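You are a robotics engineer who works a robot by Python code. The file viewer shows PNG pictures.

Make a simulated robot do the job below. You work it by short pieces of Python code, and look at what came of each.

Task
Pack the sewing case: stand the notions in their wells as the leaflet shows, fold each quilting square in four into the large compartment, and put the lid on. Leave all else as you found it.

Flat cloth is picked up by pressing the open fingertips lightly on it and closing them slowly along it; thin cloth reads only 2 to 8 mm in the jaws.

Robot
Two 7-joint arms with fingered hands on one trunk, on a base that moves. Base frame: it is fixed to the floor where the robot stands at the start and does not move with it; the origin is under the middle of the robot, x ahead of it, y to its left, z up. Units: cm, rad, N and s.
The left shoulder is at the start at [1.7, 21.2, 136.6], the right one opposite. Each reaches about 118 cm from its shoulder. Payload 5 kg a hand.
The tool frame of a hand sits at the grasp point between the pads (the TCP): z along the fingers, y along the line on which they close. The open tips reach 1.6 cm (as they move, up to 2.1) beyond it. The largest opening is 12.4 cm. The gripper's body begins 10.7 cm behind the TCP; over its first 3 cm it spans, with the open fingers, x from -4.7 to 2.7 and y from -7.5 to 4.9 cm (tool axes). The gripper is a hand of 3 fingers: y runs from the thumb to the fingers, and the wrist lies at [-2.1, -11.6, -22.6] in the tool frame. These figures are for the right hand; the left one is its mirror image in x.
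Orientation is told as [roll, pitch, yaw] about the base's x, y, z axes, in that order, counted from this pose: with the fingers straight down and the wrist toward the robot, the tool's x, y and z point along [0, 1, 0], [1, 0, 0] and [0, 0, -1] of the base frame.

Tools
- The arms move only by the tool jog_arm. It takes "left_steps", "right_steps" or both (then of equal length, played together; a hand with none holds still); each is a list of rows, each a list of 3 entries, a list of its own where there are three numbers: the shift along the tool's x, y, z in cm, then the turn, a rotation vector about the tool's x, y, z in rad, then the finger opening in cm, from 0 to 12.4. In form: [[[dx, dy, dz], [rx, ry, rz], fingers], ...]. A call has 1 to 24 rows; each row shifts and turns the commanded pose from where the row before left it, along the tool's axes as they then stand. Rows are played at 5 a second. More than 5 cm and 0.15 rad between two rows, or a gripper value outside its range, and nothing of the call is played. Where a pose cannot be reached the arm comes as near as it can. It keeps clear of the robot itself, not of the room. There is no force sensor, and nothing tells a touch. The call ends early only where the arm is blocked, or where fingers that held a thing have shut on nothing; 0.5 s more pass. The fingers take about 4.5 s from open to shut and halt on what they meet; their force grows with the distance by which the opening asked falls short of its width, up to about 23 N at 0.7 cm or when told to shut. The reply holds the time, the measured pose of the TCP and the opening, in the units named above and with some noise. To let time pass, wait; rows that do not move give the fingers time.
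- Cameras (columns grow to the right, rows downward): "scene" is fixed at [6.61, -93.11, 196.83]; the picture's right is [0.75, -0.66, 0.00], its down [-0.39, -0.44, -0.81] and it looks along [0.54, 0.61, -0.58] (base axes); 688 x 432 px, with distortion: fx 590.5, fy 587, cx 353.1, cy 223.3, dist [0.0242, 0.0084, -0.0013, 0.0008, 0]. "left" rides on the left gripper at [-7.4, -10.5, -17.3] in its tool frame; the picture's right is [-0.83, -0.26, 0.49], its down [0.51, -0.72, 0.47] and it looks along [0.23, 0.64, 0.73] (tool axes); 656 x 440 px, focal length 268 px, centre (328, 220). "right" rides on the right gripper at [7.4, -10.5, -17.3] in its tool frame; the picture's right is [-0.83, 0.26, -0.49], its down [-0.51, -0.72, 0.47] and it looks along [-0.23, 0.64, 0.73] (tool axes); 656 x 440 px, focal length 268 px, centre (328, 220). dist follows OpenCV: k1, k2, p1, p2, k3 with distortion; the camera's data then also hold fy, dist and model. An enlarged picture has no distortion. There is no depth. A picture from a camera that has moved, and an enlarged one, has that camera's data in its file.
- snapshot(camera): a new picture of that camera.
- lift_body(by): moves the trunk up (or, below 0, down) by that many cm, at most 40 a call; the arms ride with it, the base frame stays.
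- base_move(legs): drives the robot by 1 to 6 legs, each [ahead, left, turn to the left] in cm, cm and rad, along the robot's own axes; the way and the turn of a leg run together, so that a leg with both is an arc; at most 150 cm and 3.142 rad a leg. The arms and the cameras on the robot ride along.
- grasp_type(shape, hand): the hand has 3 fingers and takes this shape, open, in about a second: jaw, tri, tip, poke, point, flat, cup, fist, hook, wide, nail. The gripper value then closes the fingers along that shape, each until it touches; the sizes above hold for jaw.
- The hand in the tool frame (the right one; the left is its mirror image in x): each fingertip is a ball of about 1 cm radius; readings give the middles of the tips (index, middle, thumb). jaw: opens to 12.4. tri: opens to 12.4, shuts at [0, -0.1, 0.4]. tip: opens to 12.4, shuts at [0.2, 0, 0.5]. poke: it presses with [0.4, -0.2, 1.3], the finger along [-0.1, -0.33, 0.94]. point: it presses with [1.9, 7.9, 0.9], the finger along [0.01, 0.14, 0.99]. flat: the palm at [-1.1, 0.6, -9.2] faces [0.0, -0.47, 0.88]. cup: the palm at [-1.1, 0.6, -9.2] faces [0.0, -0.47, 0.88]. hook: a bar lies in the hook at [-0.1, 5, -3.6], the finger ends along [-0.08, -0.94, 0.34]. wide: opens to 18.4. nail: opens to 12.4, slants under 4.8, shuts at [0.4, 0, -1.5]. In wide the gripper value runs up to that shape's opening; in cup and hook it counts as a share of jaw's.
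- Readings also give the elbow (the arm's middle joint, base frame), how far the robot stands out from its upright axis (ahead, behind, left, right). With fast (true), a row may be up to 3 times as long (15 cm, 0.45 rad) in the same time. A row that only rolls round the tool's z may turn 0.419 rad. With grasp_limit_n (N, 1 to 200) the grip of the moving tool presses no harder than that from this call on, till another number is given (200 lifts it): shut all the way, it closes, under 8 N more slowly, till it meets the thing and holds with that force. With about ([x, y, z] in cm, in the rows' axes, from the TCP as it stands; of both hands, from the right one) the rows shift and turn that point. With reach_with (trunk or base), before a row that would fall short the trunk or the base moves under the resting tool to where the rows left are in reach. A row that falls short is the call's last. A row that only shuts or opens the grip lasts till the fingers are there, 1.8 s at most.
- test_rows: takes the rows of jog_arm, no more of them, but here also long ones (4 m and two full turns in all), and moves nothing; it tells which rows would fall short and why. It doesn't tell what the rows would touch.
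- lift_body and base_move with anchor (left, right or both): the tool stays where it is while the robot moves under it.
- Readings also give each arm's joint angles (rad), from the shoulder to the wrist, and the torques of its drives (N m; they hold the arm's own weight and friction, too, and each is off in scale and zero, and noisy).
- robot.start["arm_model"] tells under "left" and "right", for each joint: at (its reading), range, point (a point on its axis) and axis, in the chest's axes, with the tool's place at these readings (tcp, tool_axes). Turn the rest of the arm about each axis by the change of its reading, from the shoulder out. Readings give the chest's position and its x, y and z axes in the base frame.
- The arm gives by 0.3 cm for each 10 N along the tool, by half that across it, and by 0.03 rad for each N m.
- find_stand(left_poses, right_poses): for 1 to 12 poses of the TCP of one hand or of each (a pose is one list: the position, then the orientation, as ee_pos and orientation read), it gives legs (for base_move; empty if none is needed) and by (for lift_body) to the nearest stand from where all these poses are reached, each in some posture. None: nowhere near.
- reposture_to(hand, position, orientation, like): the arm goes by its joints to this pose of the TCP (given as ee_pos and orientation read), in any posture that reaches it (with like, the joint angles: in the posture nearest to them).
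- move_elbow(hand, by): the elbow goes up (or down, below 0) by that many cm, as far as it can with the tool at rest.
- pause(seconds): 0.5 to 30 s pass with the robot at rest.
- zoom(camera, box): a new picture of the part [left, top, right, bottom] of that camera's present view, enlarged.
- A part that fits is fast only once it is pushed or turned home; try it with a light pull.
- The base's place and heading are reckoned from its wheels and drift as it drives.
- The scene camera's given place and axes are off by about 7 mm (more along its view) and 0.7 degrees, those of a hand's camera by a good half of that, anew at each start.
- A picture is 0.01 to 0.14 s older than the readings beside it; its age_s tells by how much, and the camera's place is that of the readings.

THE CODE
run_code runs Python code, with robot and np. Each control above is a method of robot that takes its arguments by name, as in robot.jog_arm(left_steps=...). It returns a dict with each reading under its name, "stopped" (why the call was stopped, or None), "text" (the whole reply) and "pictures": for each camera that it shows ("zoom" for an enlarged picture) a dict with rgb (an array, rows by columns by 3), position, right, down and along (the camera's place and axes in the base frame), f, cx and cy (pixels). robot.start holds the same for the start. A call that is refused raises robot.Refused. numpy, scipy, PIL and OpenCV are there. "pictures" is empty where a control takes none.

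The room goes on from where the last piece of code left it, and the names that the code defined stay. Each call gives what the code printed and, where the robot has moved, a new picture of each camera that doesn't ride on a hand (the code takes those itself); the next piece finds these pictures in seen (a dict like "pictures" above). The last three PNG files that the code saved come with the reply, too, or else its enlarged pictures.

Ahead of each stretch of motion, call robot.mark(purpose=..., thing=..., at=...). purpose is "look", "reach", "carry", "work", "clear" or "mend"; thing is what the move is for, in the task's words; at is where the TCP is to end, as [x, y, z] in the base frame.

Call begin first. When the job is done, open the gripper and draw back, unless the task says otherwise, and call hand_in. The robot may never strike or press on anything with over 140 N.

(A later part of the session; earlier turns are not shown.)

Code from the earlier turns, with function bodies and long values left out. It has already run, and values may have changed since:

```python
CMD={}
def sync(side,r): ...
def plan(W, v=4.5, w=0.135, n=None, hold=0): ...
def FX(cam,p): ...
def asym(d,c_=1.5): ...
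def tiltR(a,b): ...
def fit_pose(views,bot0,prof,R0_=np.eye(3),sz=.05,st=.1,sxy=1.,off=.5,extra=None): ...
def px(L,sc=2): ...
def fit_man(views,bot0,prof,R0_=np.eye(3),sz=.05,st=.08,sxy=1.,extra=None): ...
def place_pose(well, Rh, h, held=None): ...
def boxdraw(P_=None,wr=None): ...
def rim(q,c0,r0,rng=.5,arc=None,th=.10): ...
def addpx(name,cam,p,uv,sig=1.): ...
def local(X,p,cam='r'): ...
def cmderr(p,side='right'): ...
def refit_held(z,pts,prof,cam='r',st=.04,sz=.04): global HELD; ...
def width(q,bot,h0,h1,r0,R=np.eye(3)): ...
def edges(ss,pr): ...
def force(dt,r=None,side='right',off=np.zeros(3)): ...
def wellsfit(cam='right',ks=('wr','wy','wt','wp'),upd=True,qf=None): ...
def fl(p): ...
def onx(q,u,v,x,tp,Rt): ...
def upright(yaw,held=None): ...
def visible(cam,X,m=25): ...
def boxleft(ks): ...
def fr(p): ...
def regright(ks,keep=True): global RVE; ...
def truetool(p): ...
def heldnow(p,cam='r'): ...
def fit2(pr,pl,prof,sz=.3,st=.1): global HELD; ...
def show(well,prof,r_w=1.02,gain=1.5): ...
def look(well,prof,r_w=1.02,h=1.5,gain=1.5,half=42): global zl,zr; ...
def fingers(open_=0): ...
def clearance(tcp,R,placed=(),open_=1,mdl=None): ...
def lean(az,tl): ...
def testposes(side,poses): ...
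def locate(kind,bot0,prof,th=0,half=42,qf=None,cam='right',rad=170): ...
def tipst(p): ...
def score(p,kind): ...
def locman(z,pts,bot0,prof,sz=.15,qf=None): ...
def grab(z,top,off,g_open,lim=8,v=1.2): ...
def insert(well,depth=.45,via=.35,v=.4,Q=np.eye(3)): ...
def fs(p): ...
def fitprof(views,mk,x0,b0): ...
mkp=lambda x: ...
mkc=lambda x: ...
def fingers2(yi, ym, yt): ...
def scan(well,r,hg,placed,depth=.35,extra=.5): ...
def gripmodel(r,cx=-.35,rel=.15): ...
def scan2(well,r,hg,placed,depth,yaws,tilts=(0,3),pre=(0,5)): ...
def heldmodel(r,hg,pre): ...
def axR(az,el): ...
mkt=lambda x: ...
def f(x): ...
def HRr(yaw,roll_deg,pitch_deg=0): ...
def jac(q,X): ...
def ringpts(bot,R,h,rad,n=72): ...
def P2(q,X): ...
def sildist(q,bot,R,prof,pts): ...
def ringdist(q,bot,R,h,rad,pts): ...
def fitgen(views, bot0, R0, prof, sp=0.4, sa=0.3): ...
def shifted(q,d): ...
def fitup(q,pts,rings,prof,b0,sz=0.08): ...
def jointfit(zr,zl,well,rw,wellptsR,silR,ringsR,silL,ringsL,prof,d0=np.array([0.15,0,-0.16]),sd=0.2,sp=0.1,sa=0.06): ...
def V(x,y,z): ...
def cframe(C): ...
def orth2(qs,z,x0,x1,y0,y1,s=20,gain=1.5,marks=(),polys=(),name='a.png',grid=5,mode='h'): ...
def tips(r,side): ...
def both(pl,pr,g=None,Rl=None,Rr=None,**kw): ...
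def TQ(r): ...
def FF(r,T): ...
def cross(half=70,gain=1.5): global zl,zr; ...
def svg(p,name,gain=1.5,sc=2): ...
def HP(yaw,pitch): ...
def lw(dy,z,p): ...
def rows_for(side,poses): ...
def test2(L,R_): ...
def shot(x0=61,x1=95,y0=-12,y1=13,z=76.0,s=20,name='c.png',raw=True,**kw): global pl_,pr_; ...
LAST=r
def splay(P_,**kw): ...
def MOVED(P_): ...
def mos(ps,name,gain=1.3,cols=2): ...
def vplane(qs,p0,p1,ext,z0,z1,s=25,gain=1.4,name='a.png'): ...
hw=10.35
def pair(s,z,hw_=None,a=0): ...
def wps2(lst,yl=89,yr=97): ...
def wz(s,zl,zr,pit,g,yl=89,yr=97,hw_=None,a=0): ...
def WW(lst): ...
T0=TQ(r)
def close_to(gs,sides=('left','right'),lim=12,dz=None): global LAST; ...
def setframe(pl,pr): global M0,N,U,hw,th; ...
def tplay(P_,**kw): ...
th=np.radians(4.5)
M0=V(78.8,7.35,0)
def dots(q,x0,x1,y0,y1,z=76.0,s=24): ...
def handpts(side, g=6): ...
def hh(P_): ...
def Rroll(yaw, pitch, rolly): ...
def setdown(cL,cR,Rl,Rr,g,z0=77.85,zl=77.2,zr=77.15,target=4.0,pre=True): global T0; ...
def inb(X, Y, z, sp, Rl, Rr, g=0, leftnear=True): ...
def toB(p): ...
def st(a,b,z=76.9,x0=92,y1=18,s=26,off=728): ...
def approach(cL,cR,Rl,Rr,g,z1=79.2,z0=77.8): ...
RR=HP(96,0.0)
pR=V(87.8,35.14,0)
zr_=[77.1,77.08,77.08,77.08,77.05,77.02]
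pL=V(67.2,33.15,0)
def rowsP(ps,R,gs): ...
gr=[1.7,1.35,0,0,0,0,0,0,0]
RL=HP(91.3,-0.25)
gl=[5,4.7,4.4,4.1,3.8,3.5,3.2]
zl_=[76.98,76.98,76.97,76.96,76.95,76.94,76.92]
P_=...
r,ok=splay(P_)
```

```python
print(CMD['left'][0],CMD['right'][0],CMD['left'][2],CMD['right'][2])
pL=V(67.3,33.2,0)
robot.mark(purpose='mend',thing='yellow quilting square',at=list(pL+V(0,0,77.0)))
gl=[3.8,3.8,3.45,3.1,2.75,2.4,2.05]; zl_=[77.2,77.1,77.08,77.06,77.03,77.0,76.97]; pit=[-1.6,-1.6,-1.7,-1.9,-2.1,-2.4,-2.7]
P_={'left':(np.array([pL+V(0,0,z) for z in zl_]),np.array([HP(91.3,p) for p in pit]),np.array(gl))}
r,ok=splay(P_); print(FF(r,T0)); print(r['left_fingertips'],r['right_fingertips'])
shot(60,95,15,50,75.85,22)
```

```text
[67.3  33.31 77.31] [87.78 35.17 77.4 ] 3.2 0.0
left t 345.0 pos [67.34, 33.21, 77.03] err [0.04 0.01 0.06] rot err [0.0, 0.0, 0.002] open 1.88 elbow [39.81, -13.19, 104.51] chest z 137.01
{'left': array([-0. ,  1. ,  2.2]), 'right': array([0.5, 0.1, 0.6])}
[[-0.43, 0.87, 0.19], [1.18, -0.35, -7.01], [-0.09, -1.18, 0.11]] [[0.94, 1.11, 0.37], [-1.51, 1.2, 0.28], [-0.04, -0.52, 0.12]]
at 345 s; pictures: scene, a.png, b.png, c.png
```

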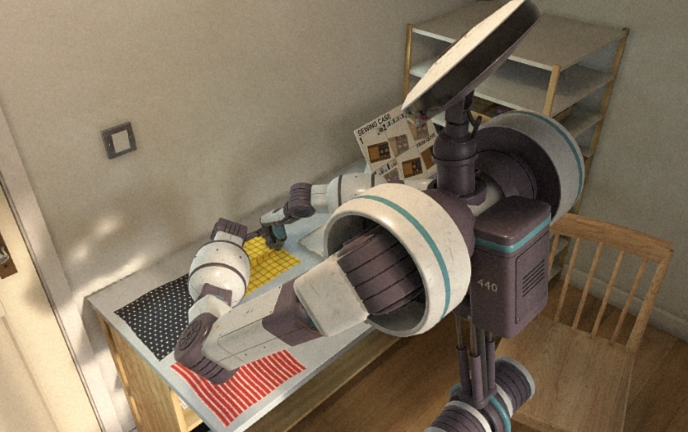

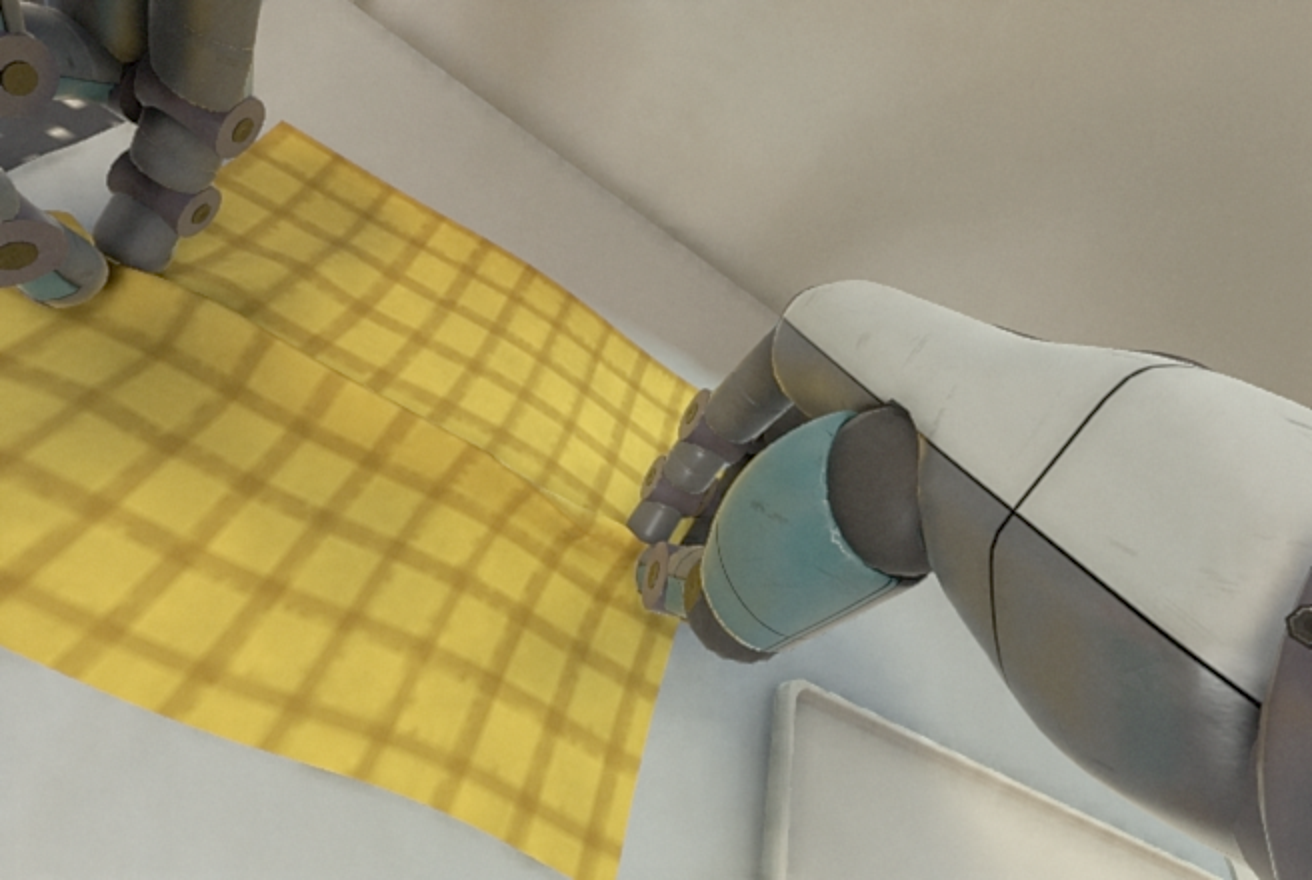

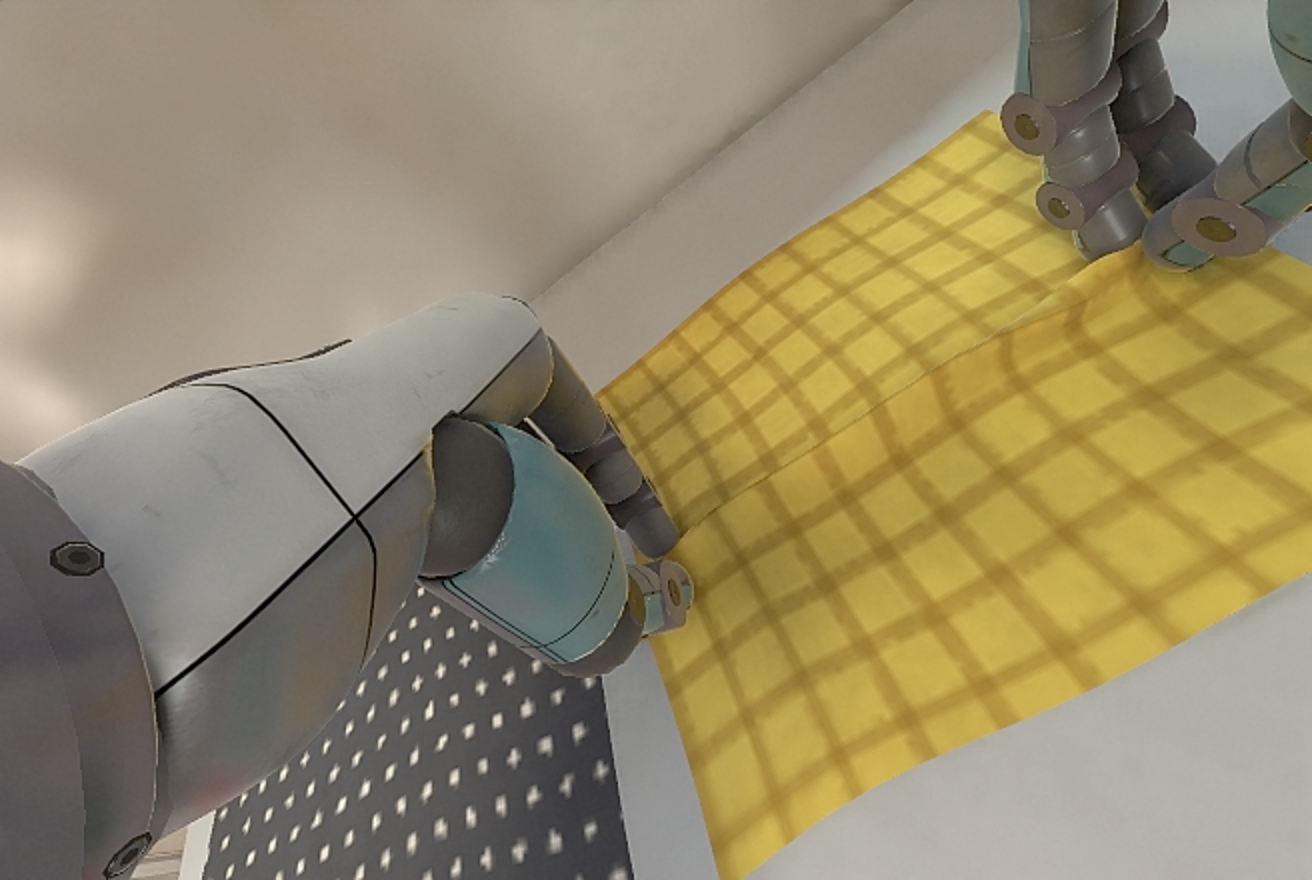

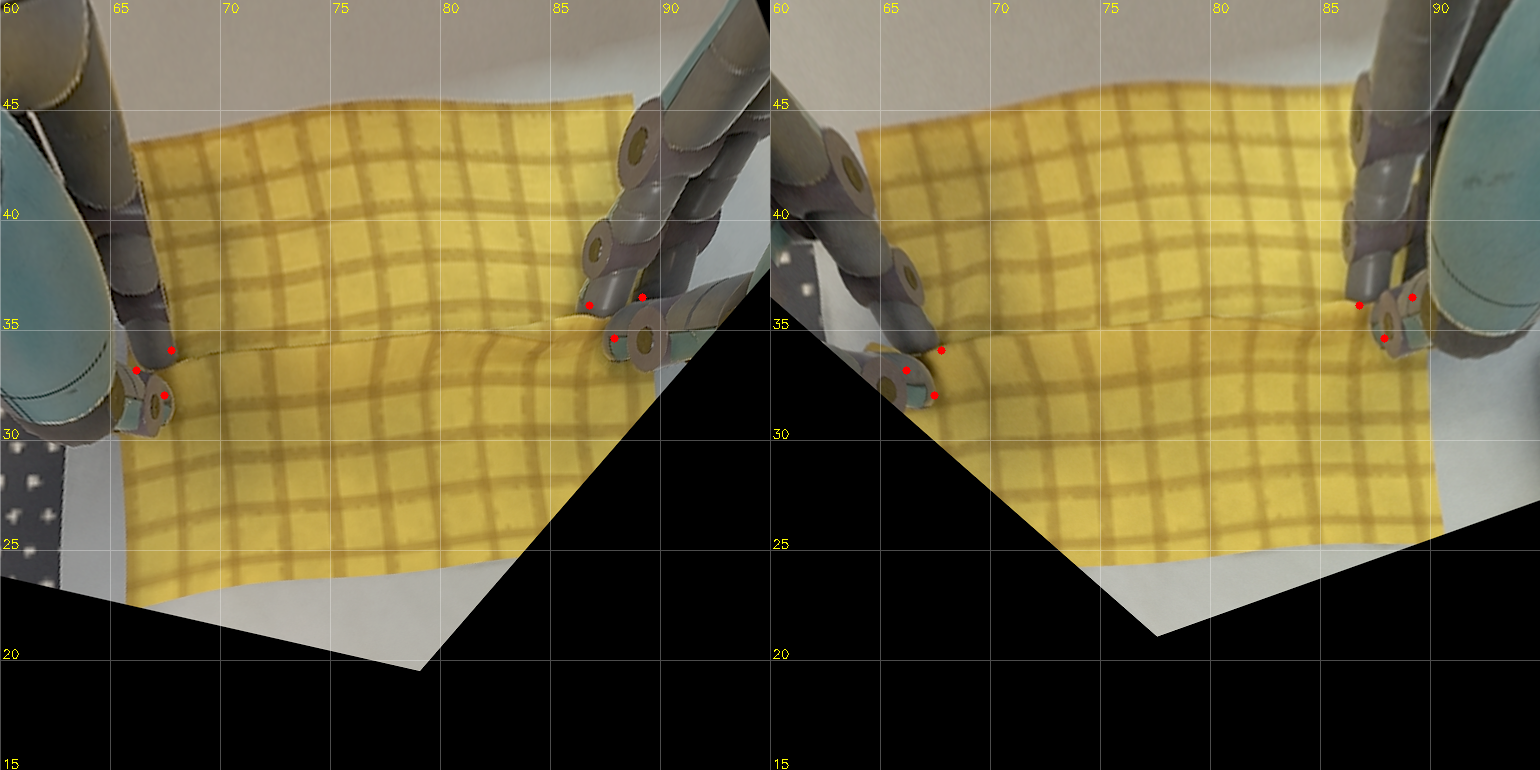

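```python
robot.mark(purpose='work',thing='yellow quilting square',at=list(pL+V(0,0,81)))
r=close_to([1.6,1.25,0,0],sides=('left',))
if r['stopped']: sync('left',r); CMD['left'][2]=0
RL=HP(91.3,0); pR=V(87.78,35.17,0)
r,ok=splay(plan({'left':[(pL+V(0,0,81),RL,0)],'right':[(pR+V(0,0,81),RR,0)]},v=1.1))
shot(60,95,15,50,75.85,22)
```

```text
left t 346.8 open 1.05 [[-0.37, 1.02, 0.47], [1.2, -0.48, -6.83], [-0.05, -0.95, 0.26]] [67.38, 33.29, 77.16] None
left t 348.3 pos [67.25, 33.23, 80.93] err [-0.05  0.03 -0.07] rot err [-0.003, -0.002, 0.002] open 1.02 elbow [38.51, -13.47, 104.89] chest z 136.98
right t 348.3 pos [87.84, 35.18, 81.0] err [0.06 0.01 0.  ] rot err [0.002, 0.0, -0.002] open 0.9 elbow [120.6, -9.0, 108.1] chest z 136.98
at 349 s; pictures: scene, a.png, b.png, c.png
```

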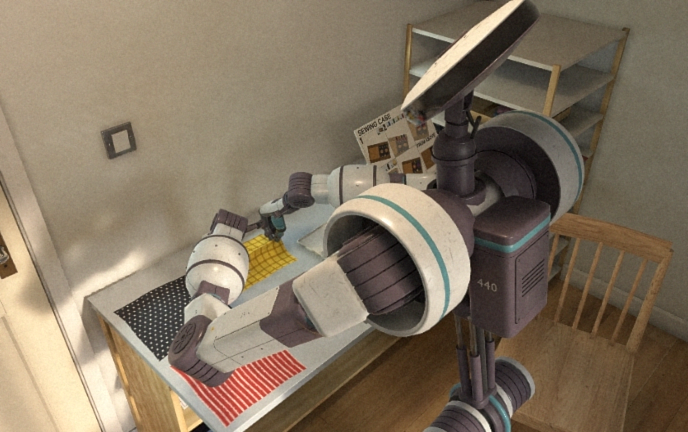

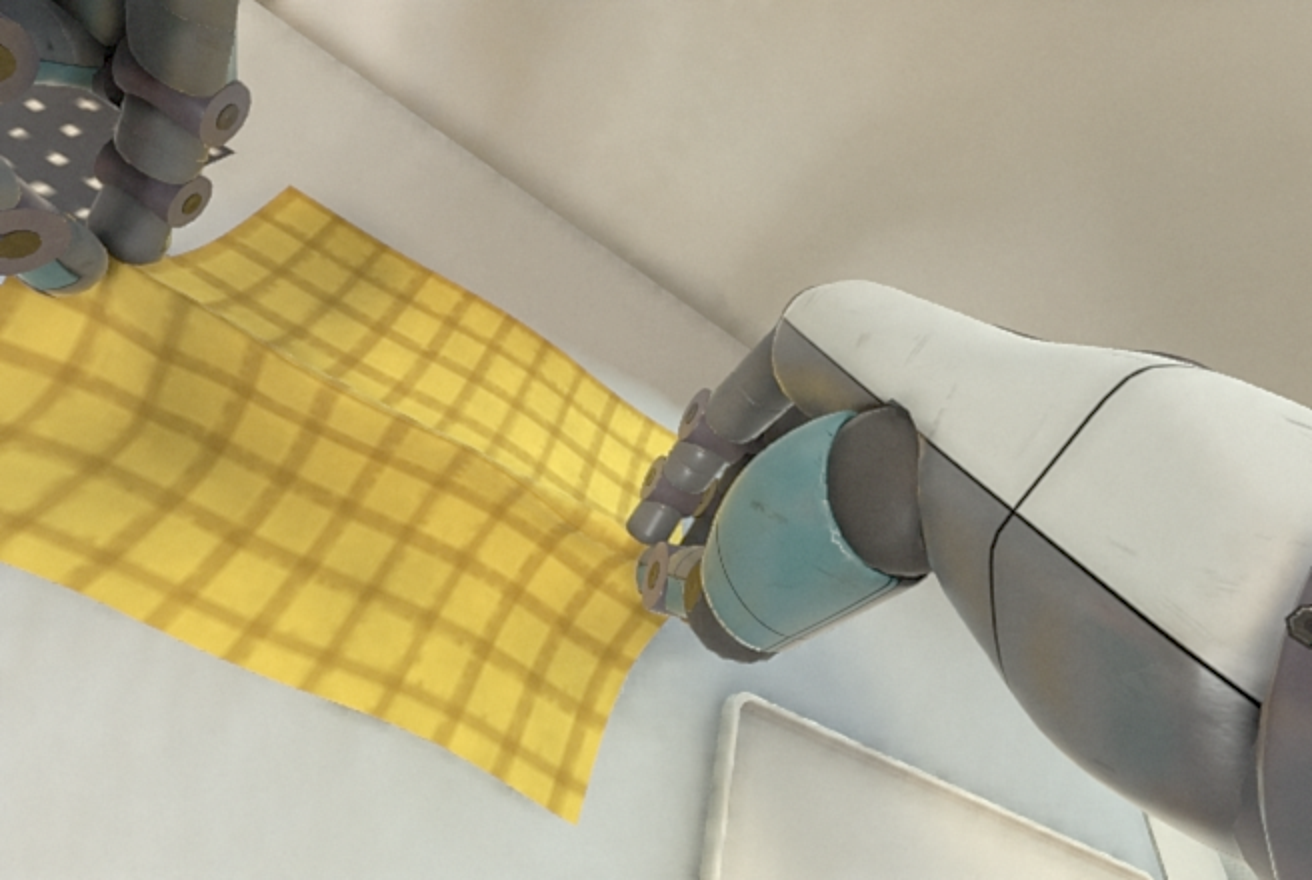

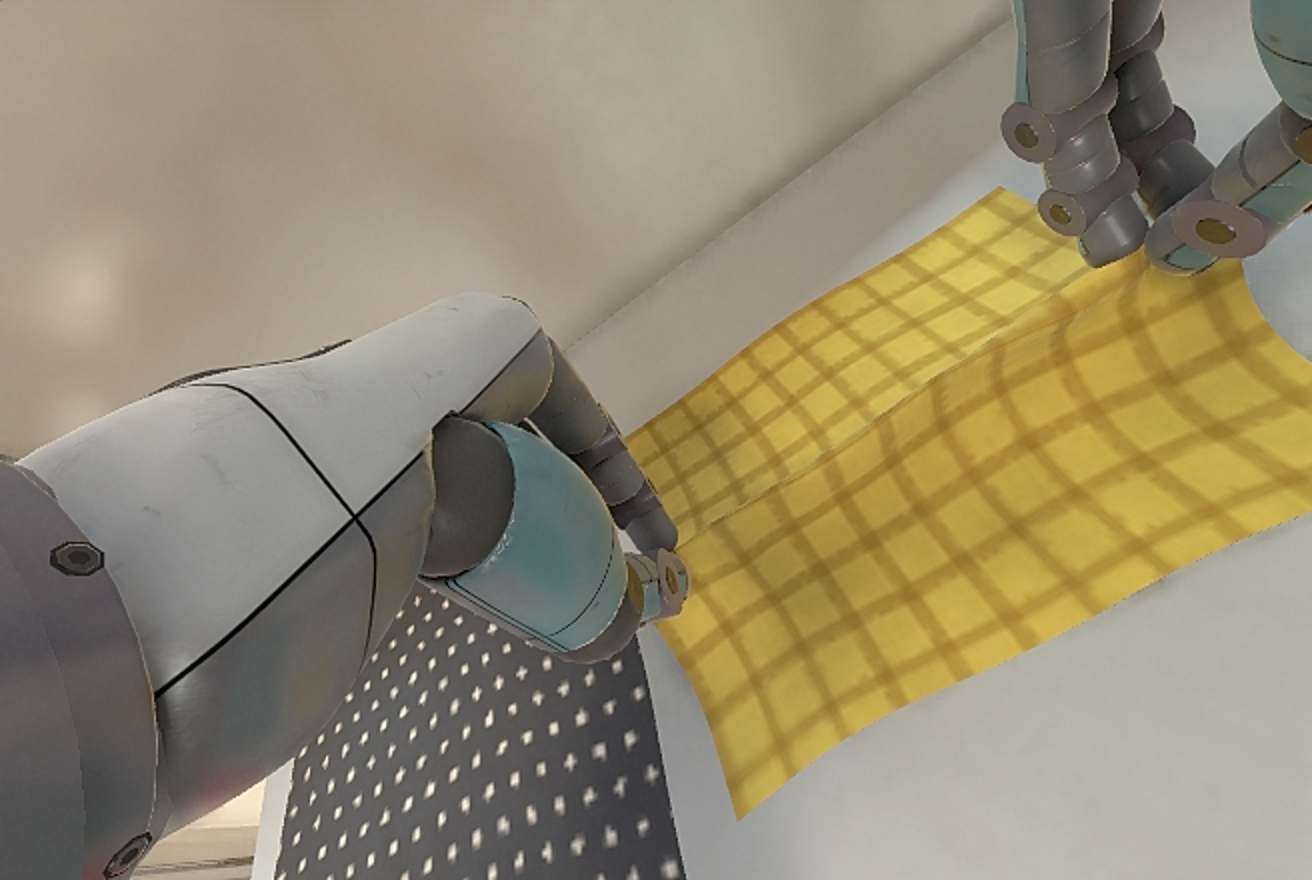

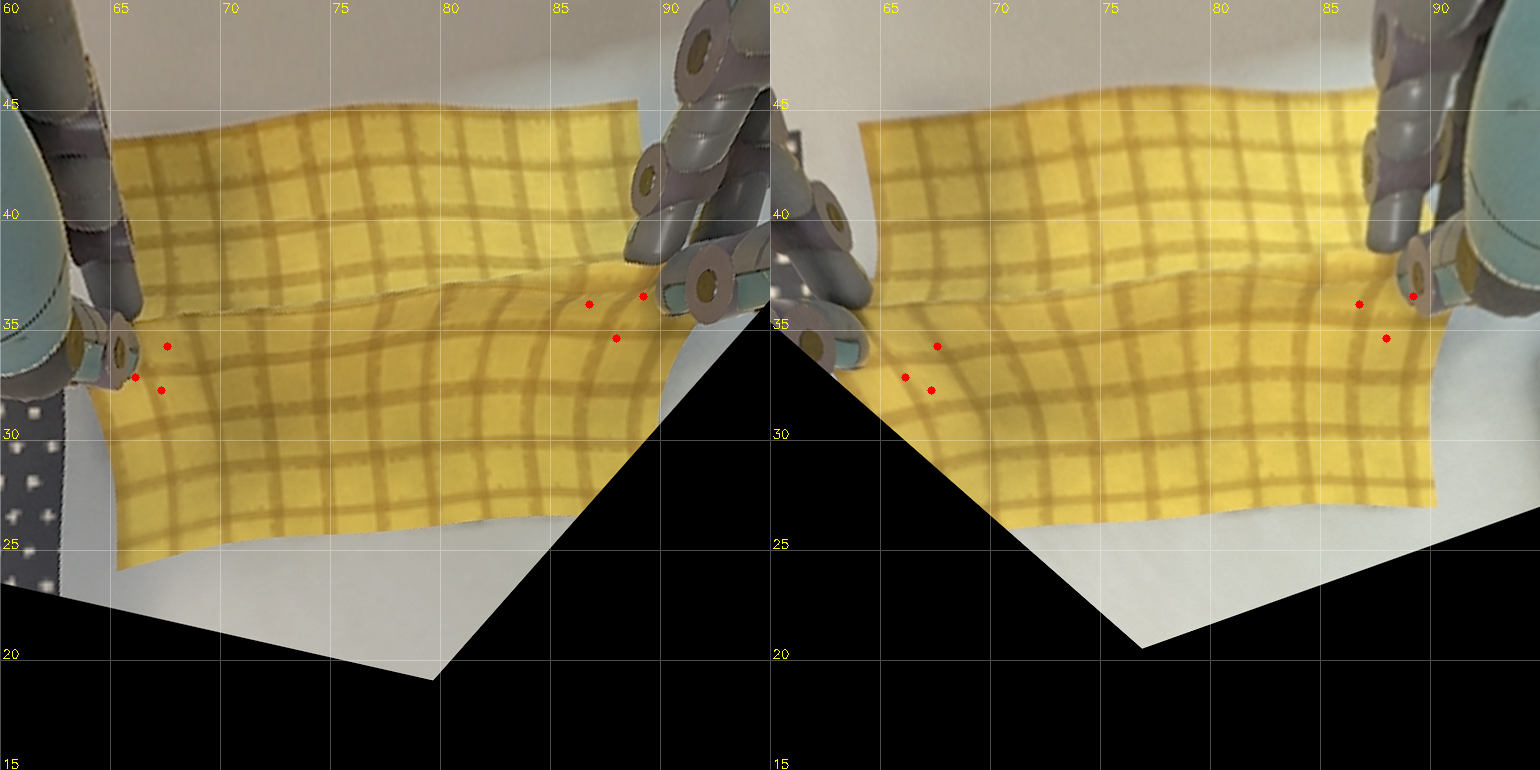

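```python
setframe(pL,pR); print(np.degrees(th),hw,M0)
def strip_away(s0,yl,yr,test_only=False):
    W1=WW([wz(s0*0.35,86,86,0,0,yl,yr),wz(s0,90.6,90.6,-3,0,yl,yr)])
    W2=WW([wz(s0+0.3,88.6,88.6,-5,0,yl,yr),wz(s0+3.6,85.7,85.7,-9,0,yl,yr),wz(s0+10.6,79.6,79.6,-15,0,yl,yr),wz(s0+12.6,78.4,78.4,-15,0,yl,yr)])
    return W1,W2
W1,W2=strip_away(-14,92,97)
robot.mark(purpose='work',thing='yellow quilting square',at=list(W2['left'][-1][0]))
r,ok=tplay(plan(W1,v=[2.0,2.2]))
if ok: r,ok=tplay(plan(W2,v=[1.2,1.4,1.7,1.1]))
shot(60,95,14,40,76.0,24)
```

```text
5.4944568699822325 10.287265185655517 [77.54 34.19  0.  ]
left t 351.2 pos [68.62, 19.29, 90.47] err [-0.02  0.03 -0.13] rot err [0.003, -0.002, -0.002] open 1.0 elbow [32.32, -17.71, 105.2] chest z 136.96
right t 351.2 pos [89.12, 21.19, 90.59] err [-0.   -0.04 -0.01] rot err [0.002, 0.0, -0.002] open 0.9 elbow [129.12, -13.7, 110.99] chest z 136.96
left t 354.5 pos [67.44, 31.79, 78.24] err [ 0.01 -0.02 -0.16] rot err [0.002, -0.004, -0.001] open 1.0 elbow [41.48, -10.79, 106.01] chest z 136.99
right t 354.5 pos [87.86, 33.74, 78.34] err [-0.05 -0.04 -0.06] rot err [-0.003, -0.002, 0.001] open 0.9 elbow [117.22, -6.2, 109.09] chest z 136.99
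at 354 s; pictures: scene, a.png, b.png, c.png
```

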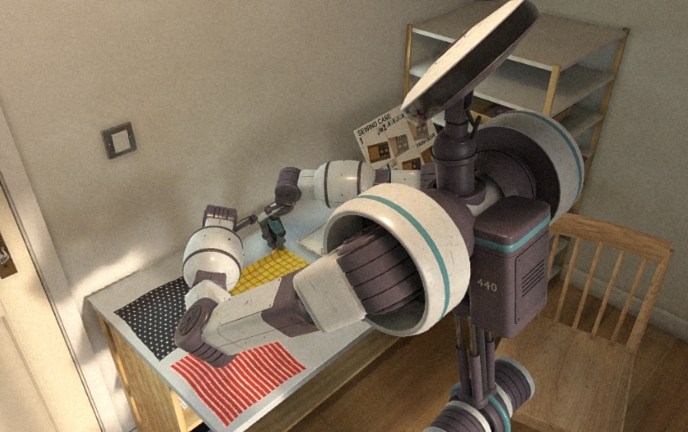

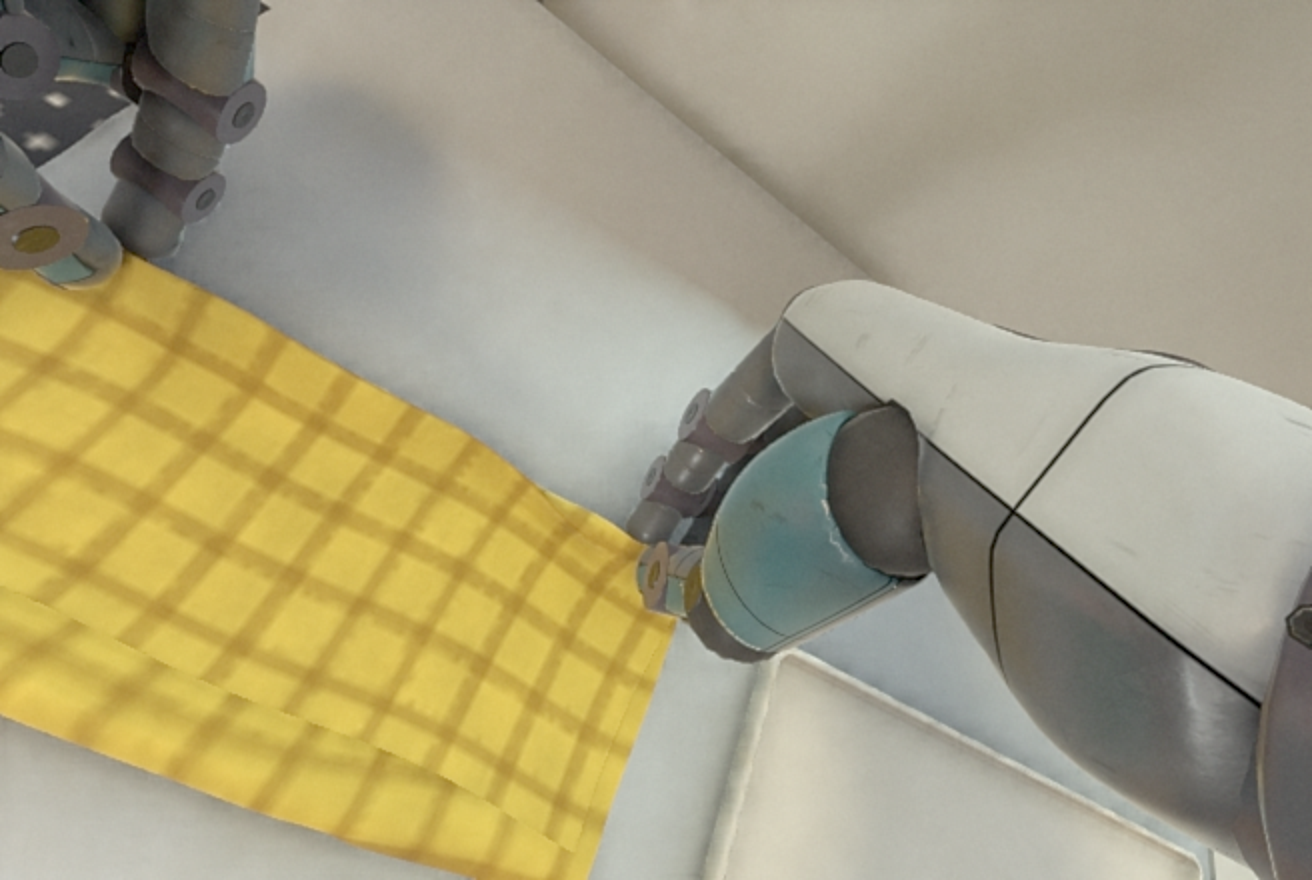

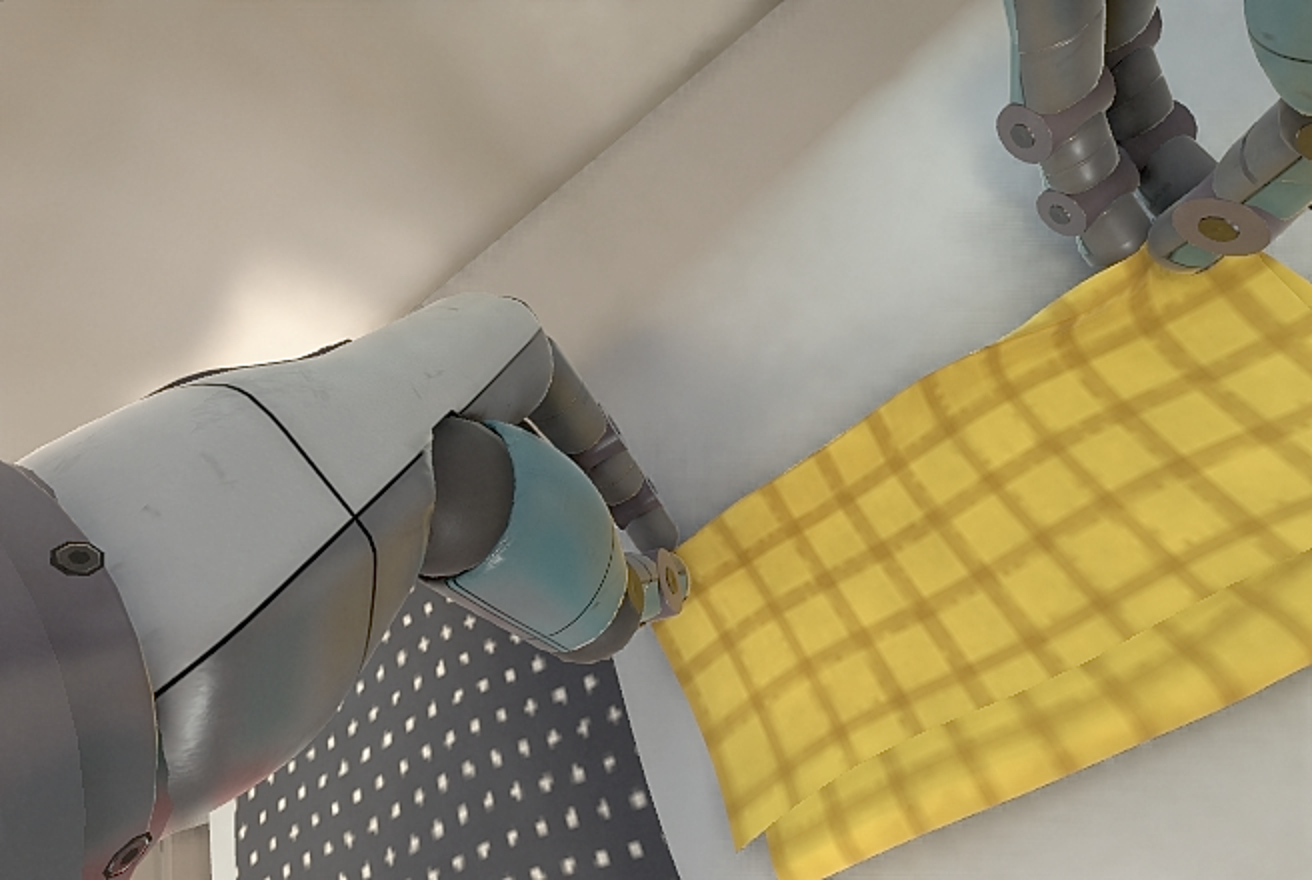

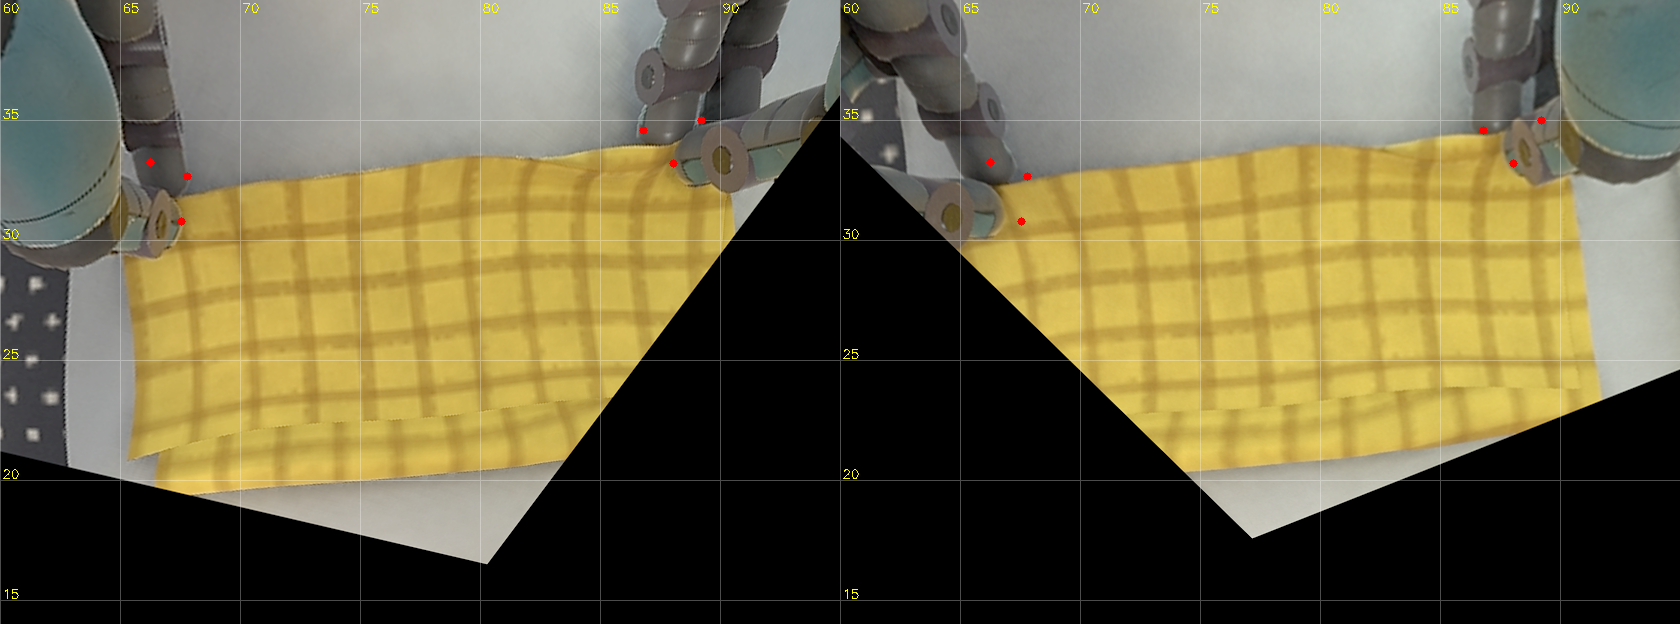

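```python
s0=-14
W=WW([wz(s0+15.2,78.4,78.4,-15,0,92,97)])
robot.mark(purpose='work',thing='yellow quilting square',at=list(W['left'][-1][0]))
r,ok=splay(plan(W,v=1.0))
W=WW([wz(s0+16.0,78.4,78.4,-15,2.4,92,97)])
robot.mark(purpose='clear',thing='yellow quilting square',at=list(W['left'][-1][0]))
r,ok=splay(plan(W,n=4))
W=WW([wz(s0+15.0,80.8,80.8,-10,3.4,92,97),wz(s0+4.0,80.3,80.3,0,4.0,92,97,hw_=10.0)])
robot.mark(purpose='mend',thing='yellow quilting square',at=list(W['left'][-1][0]))
r,ok=splay(plan(W,v=[1.3,2.5]))
shot(60,95,14,40,76.0,24)
```

```text
left t 355.6 pos [67.27, 34.39, 78.21] err [ 0.08 -0.   -0.19] rot err [0.004, -0.004, -0.001] open 1.0 elbow [43.21, -9.4, 106.91] chest z 136.99
right t 355.6 pos [87.65, 36.34, 78.26] err [-0.02 -0.02 -0.14] rot err [-0.003, -0.002, 0.001] open 0.9 elbow [115.21, -4.81, 109.49] chest z 136.99
left t 356.9 pos [67.19, 35.23, 78.27] err [ 0.08  0.04 -0.13] rot err [0.004, -0.004, 0.001] open 2.3 elbow [43.81, -8.89, 107.31] chest z 136.99
right t 356.9 pos [87.64, 37.07, 78.32] err [ 0.05 -0.09 -0.08] rot err [-0.002, -0.002, 0.001] open 2.4 elbow [114.62, -4.4, 109.62] chest z 136.99
left t 358.9 pos [68.62, 23.25, 80.24] err [ 0.08 -0.02 -0.06] rot err [0.003, 0.0, 0.0] open 4.0 elbow [34.79, -19.01, 102.51] chest z 137.03
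right t 358.9 pos [88.49, 25.16, 80.35] err [ 0.04 -0.03  0.05] rot err [-0.0, -0.0, -0.003] open 4.08 elbow [125.91, -14.21, 107.3] chest z 137.03
at 359 s; pictures: scene, a.png, b.png, c.png
```

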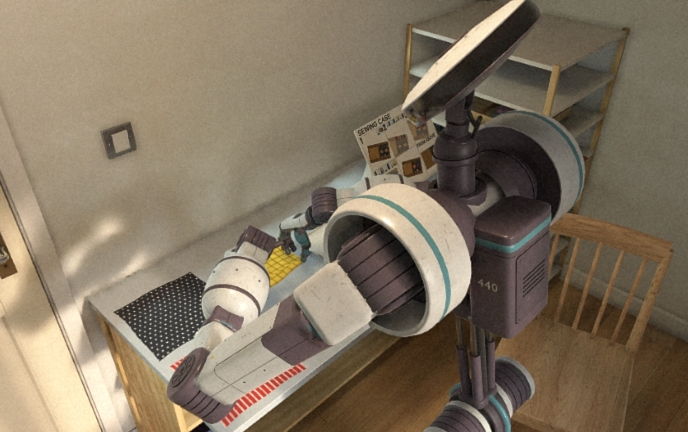

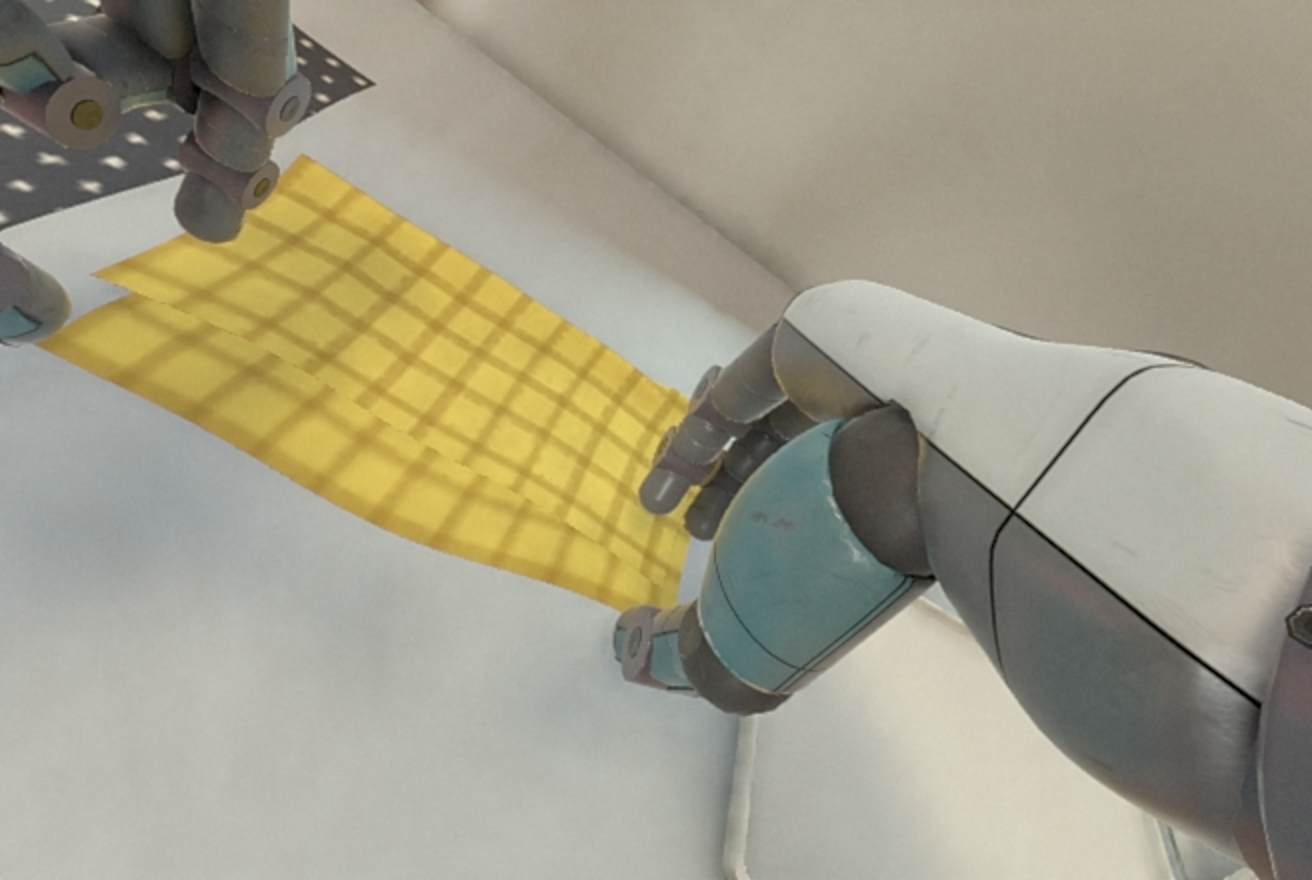

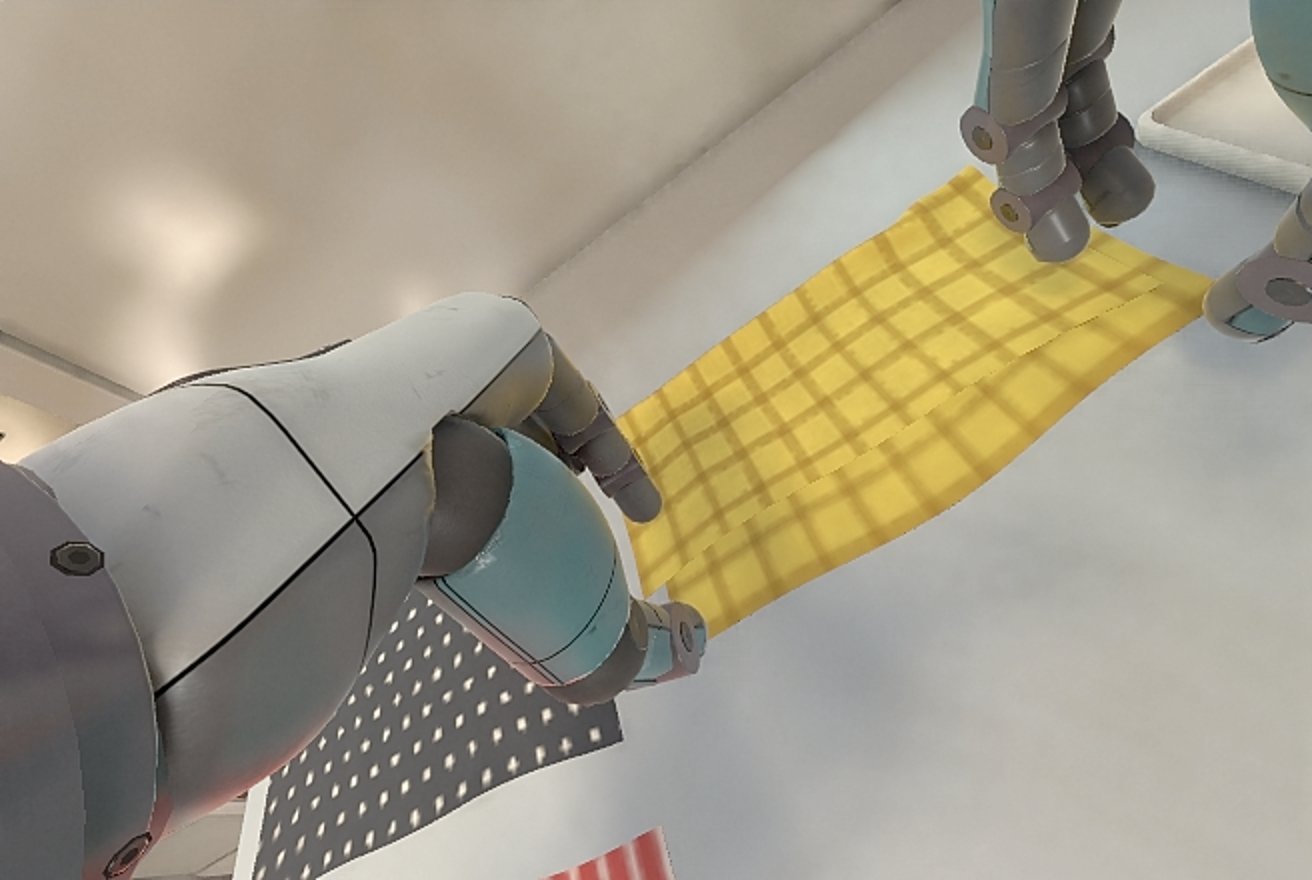

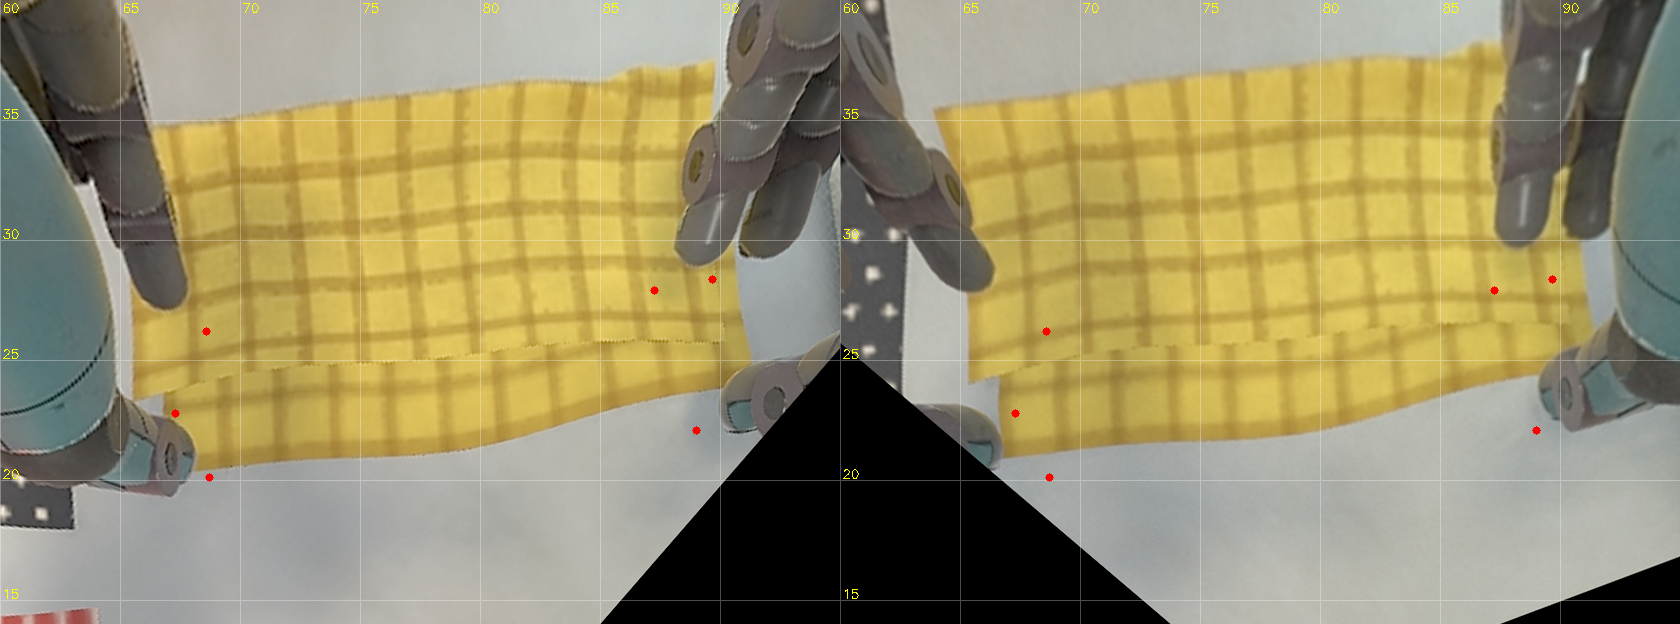

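```python
RL=HP(92,1.1); RR=HP(97,1.1)
pL=V(68.6,23.8,0); pR=V(88.3,27.75,0)
robot.mark(purpose='mend',thing='yellow quilting square',at=list(pL+V(0,0,77.2)))
r,ok=approach(pL,pR,RL,RR,4.0,z1=78.7,z0=77.85)
print(r['left_fingertips'],r['right_fingertips'])
r,F=setdown(pL,pR,RL,RR,4.0,zl=77.2,zr=77.25,pre=False)
nl=HP(92,0)[:,1]; nr=HP(97,0)[:,1]
gs=[3.65,3.3,2.95]
P_={'left':rowsP([pL-nl*(4.0-g)*0.55+V(0,0,77.19) for g in gs],RL,gs),'right':rowsP([pR-nr*(4.0-g)*0.55+V(0,0,77.24) for g in gs],RR,gs)}
r,ok=splay(P_); print(FF(r,T0)); print(r['left_fingertips'],r['right_fingertips'])
shot(60,95,14,40,76.0,24)
```

```text
left t 360.0 pos [68.75, 23.79, 77.74] err [ 0.15 -0.01 -0.11] rot err [-0.005, -0.0, 0.0] open 4.0 elbow [35.6, -19.41, 101.68] chest z 137.05
right t 360.0 pos [88.27, 27.7, 77.81] err [-0.03 -0.05 -0.04] rot err [-0.005, -0.003, -0.004] open 4.08 elbow [124.1, -13.6, 106.3] chest z 137.05
[[-0.07, 2.97, 0.48], [1.33, -0.41, -5.68], [0.03, -3.11, 0.3]] [[0.9, 2.89, 0.49], [-1.56, 3.03, 0.54], [-0.13, -3.13, 0.24]]
left t 360.8 pos [68.75, 23.75, 77.25] err [ 0.15 -0.05  0.05] rot err [-0.005, -0.002, 0.0] open 4.03 elbow [35.79, -19.49, 101.6] chest z 137.06
right t 360.8 pos [88.34, 27.67, 77.41] err [ 0.04 -0.08  0.16] rot err [-0.005, -0.003, -0.004] open 4.0 elbow [124.0, -13.71, 106.18] chest z 137.06
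{'left': array([-0.4,  0.8,  2.7]), 'right': array([-0.2,  1. ,  4.6])}
[[-0.07, 2.97, 0.48], [1.33, -0.41, -5.68], [0.0, -3.0, 0.34]] [[0.9, 2.89, 0.49], [-1.56, 3.03, 0.54], [0.01, -3.01, 0.33]]
left t 361.8 pos [68.67, 23.24, 77.07] err [ 0.05  0.02 -0.12] rot err [0.002, -0.002, 0.0] open 2.55 elbow [35.51, -19.99, 101.39] chest z 137.05
right t 361.8 pos [88.44, 27.13, 77.23] err [ 0.07 -0.05 -0.01] rot err [-0.003, -0.002, -0.004] open 2.95 elbow [124.3, -14.02, 106.09] chest z 137.05
{'left': array([-0.2,  0.2,  0.2]), 'right': array([-0.2,  1.4, -0.3])}
[[-0.33, 1.26, 0.23], [1.26, -0.52, -6.52], [-0.15, -1.37, 0.12]] [[0.77, 1.88, 0.26], [-1.65, 2.23, 0.24], [0.12, -1.44, 0.1]]
at 362 s; pictures: scene, a.png, b.png, c.png
```

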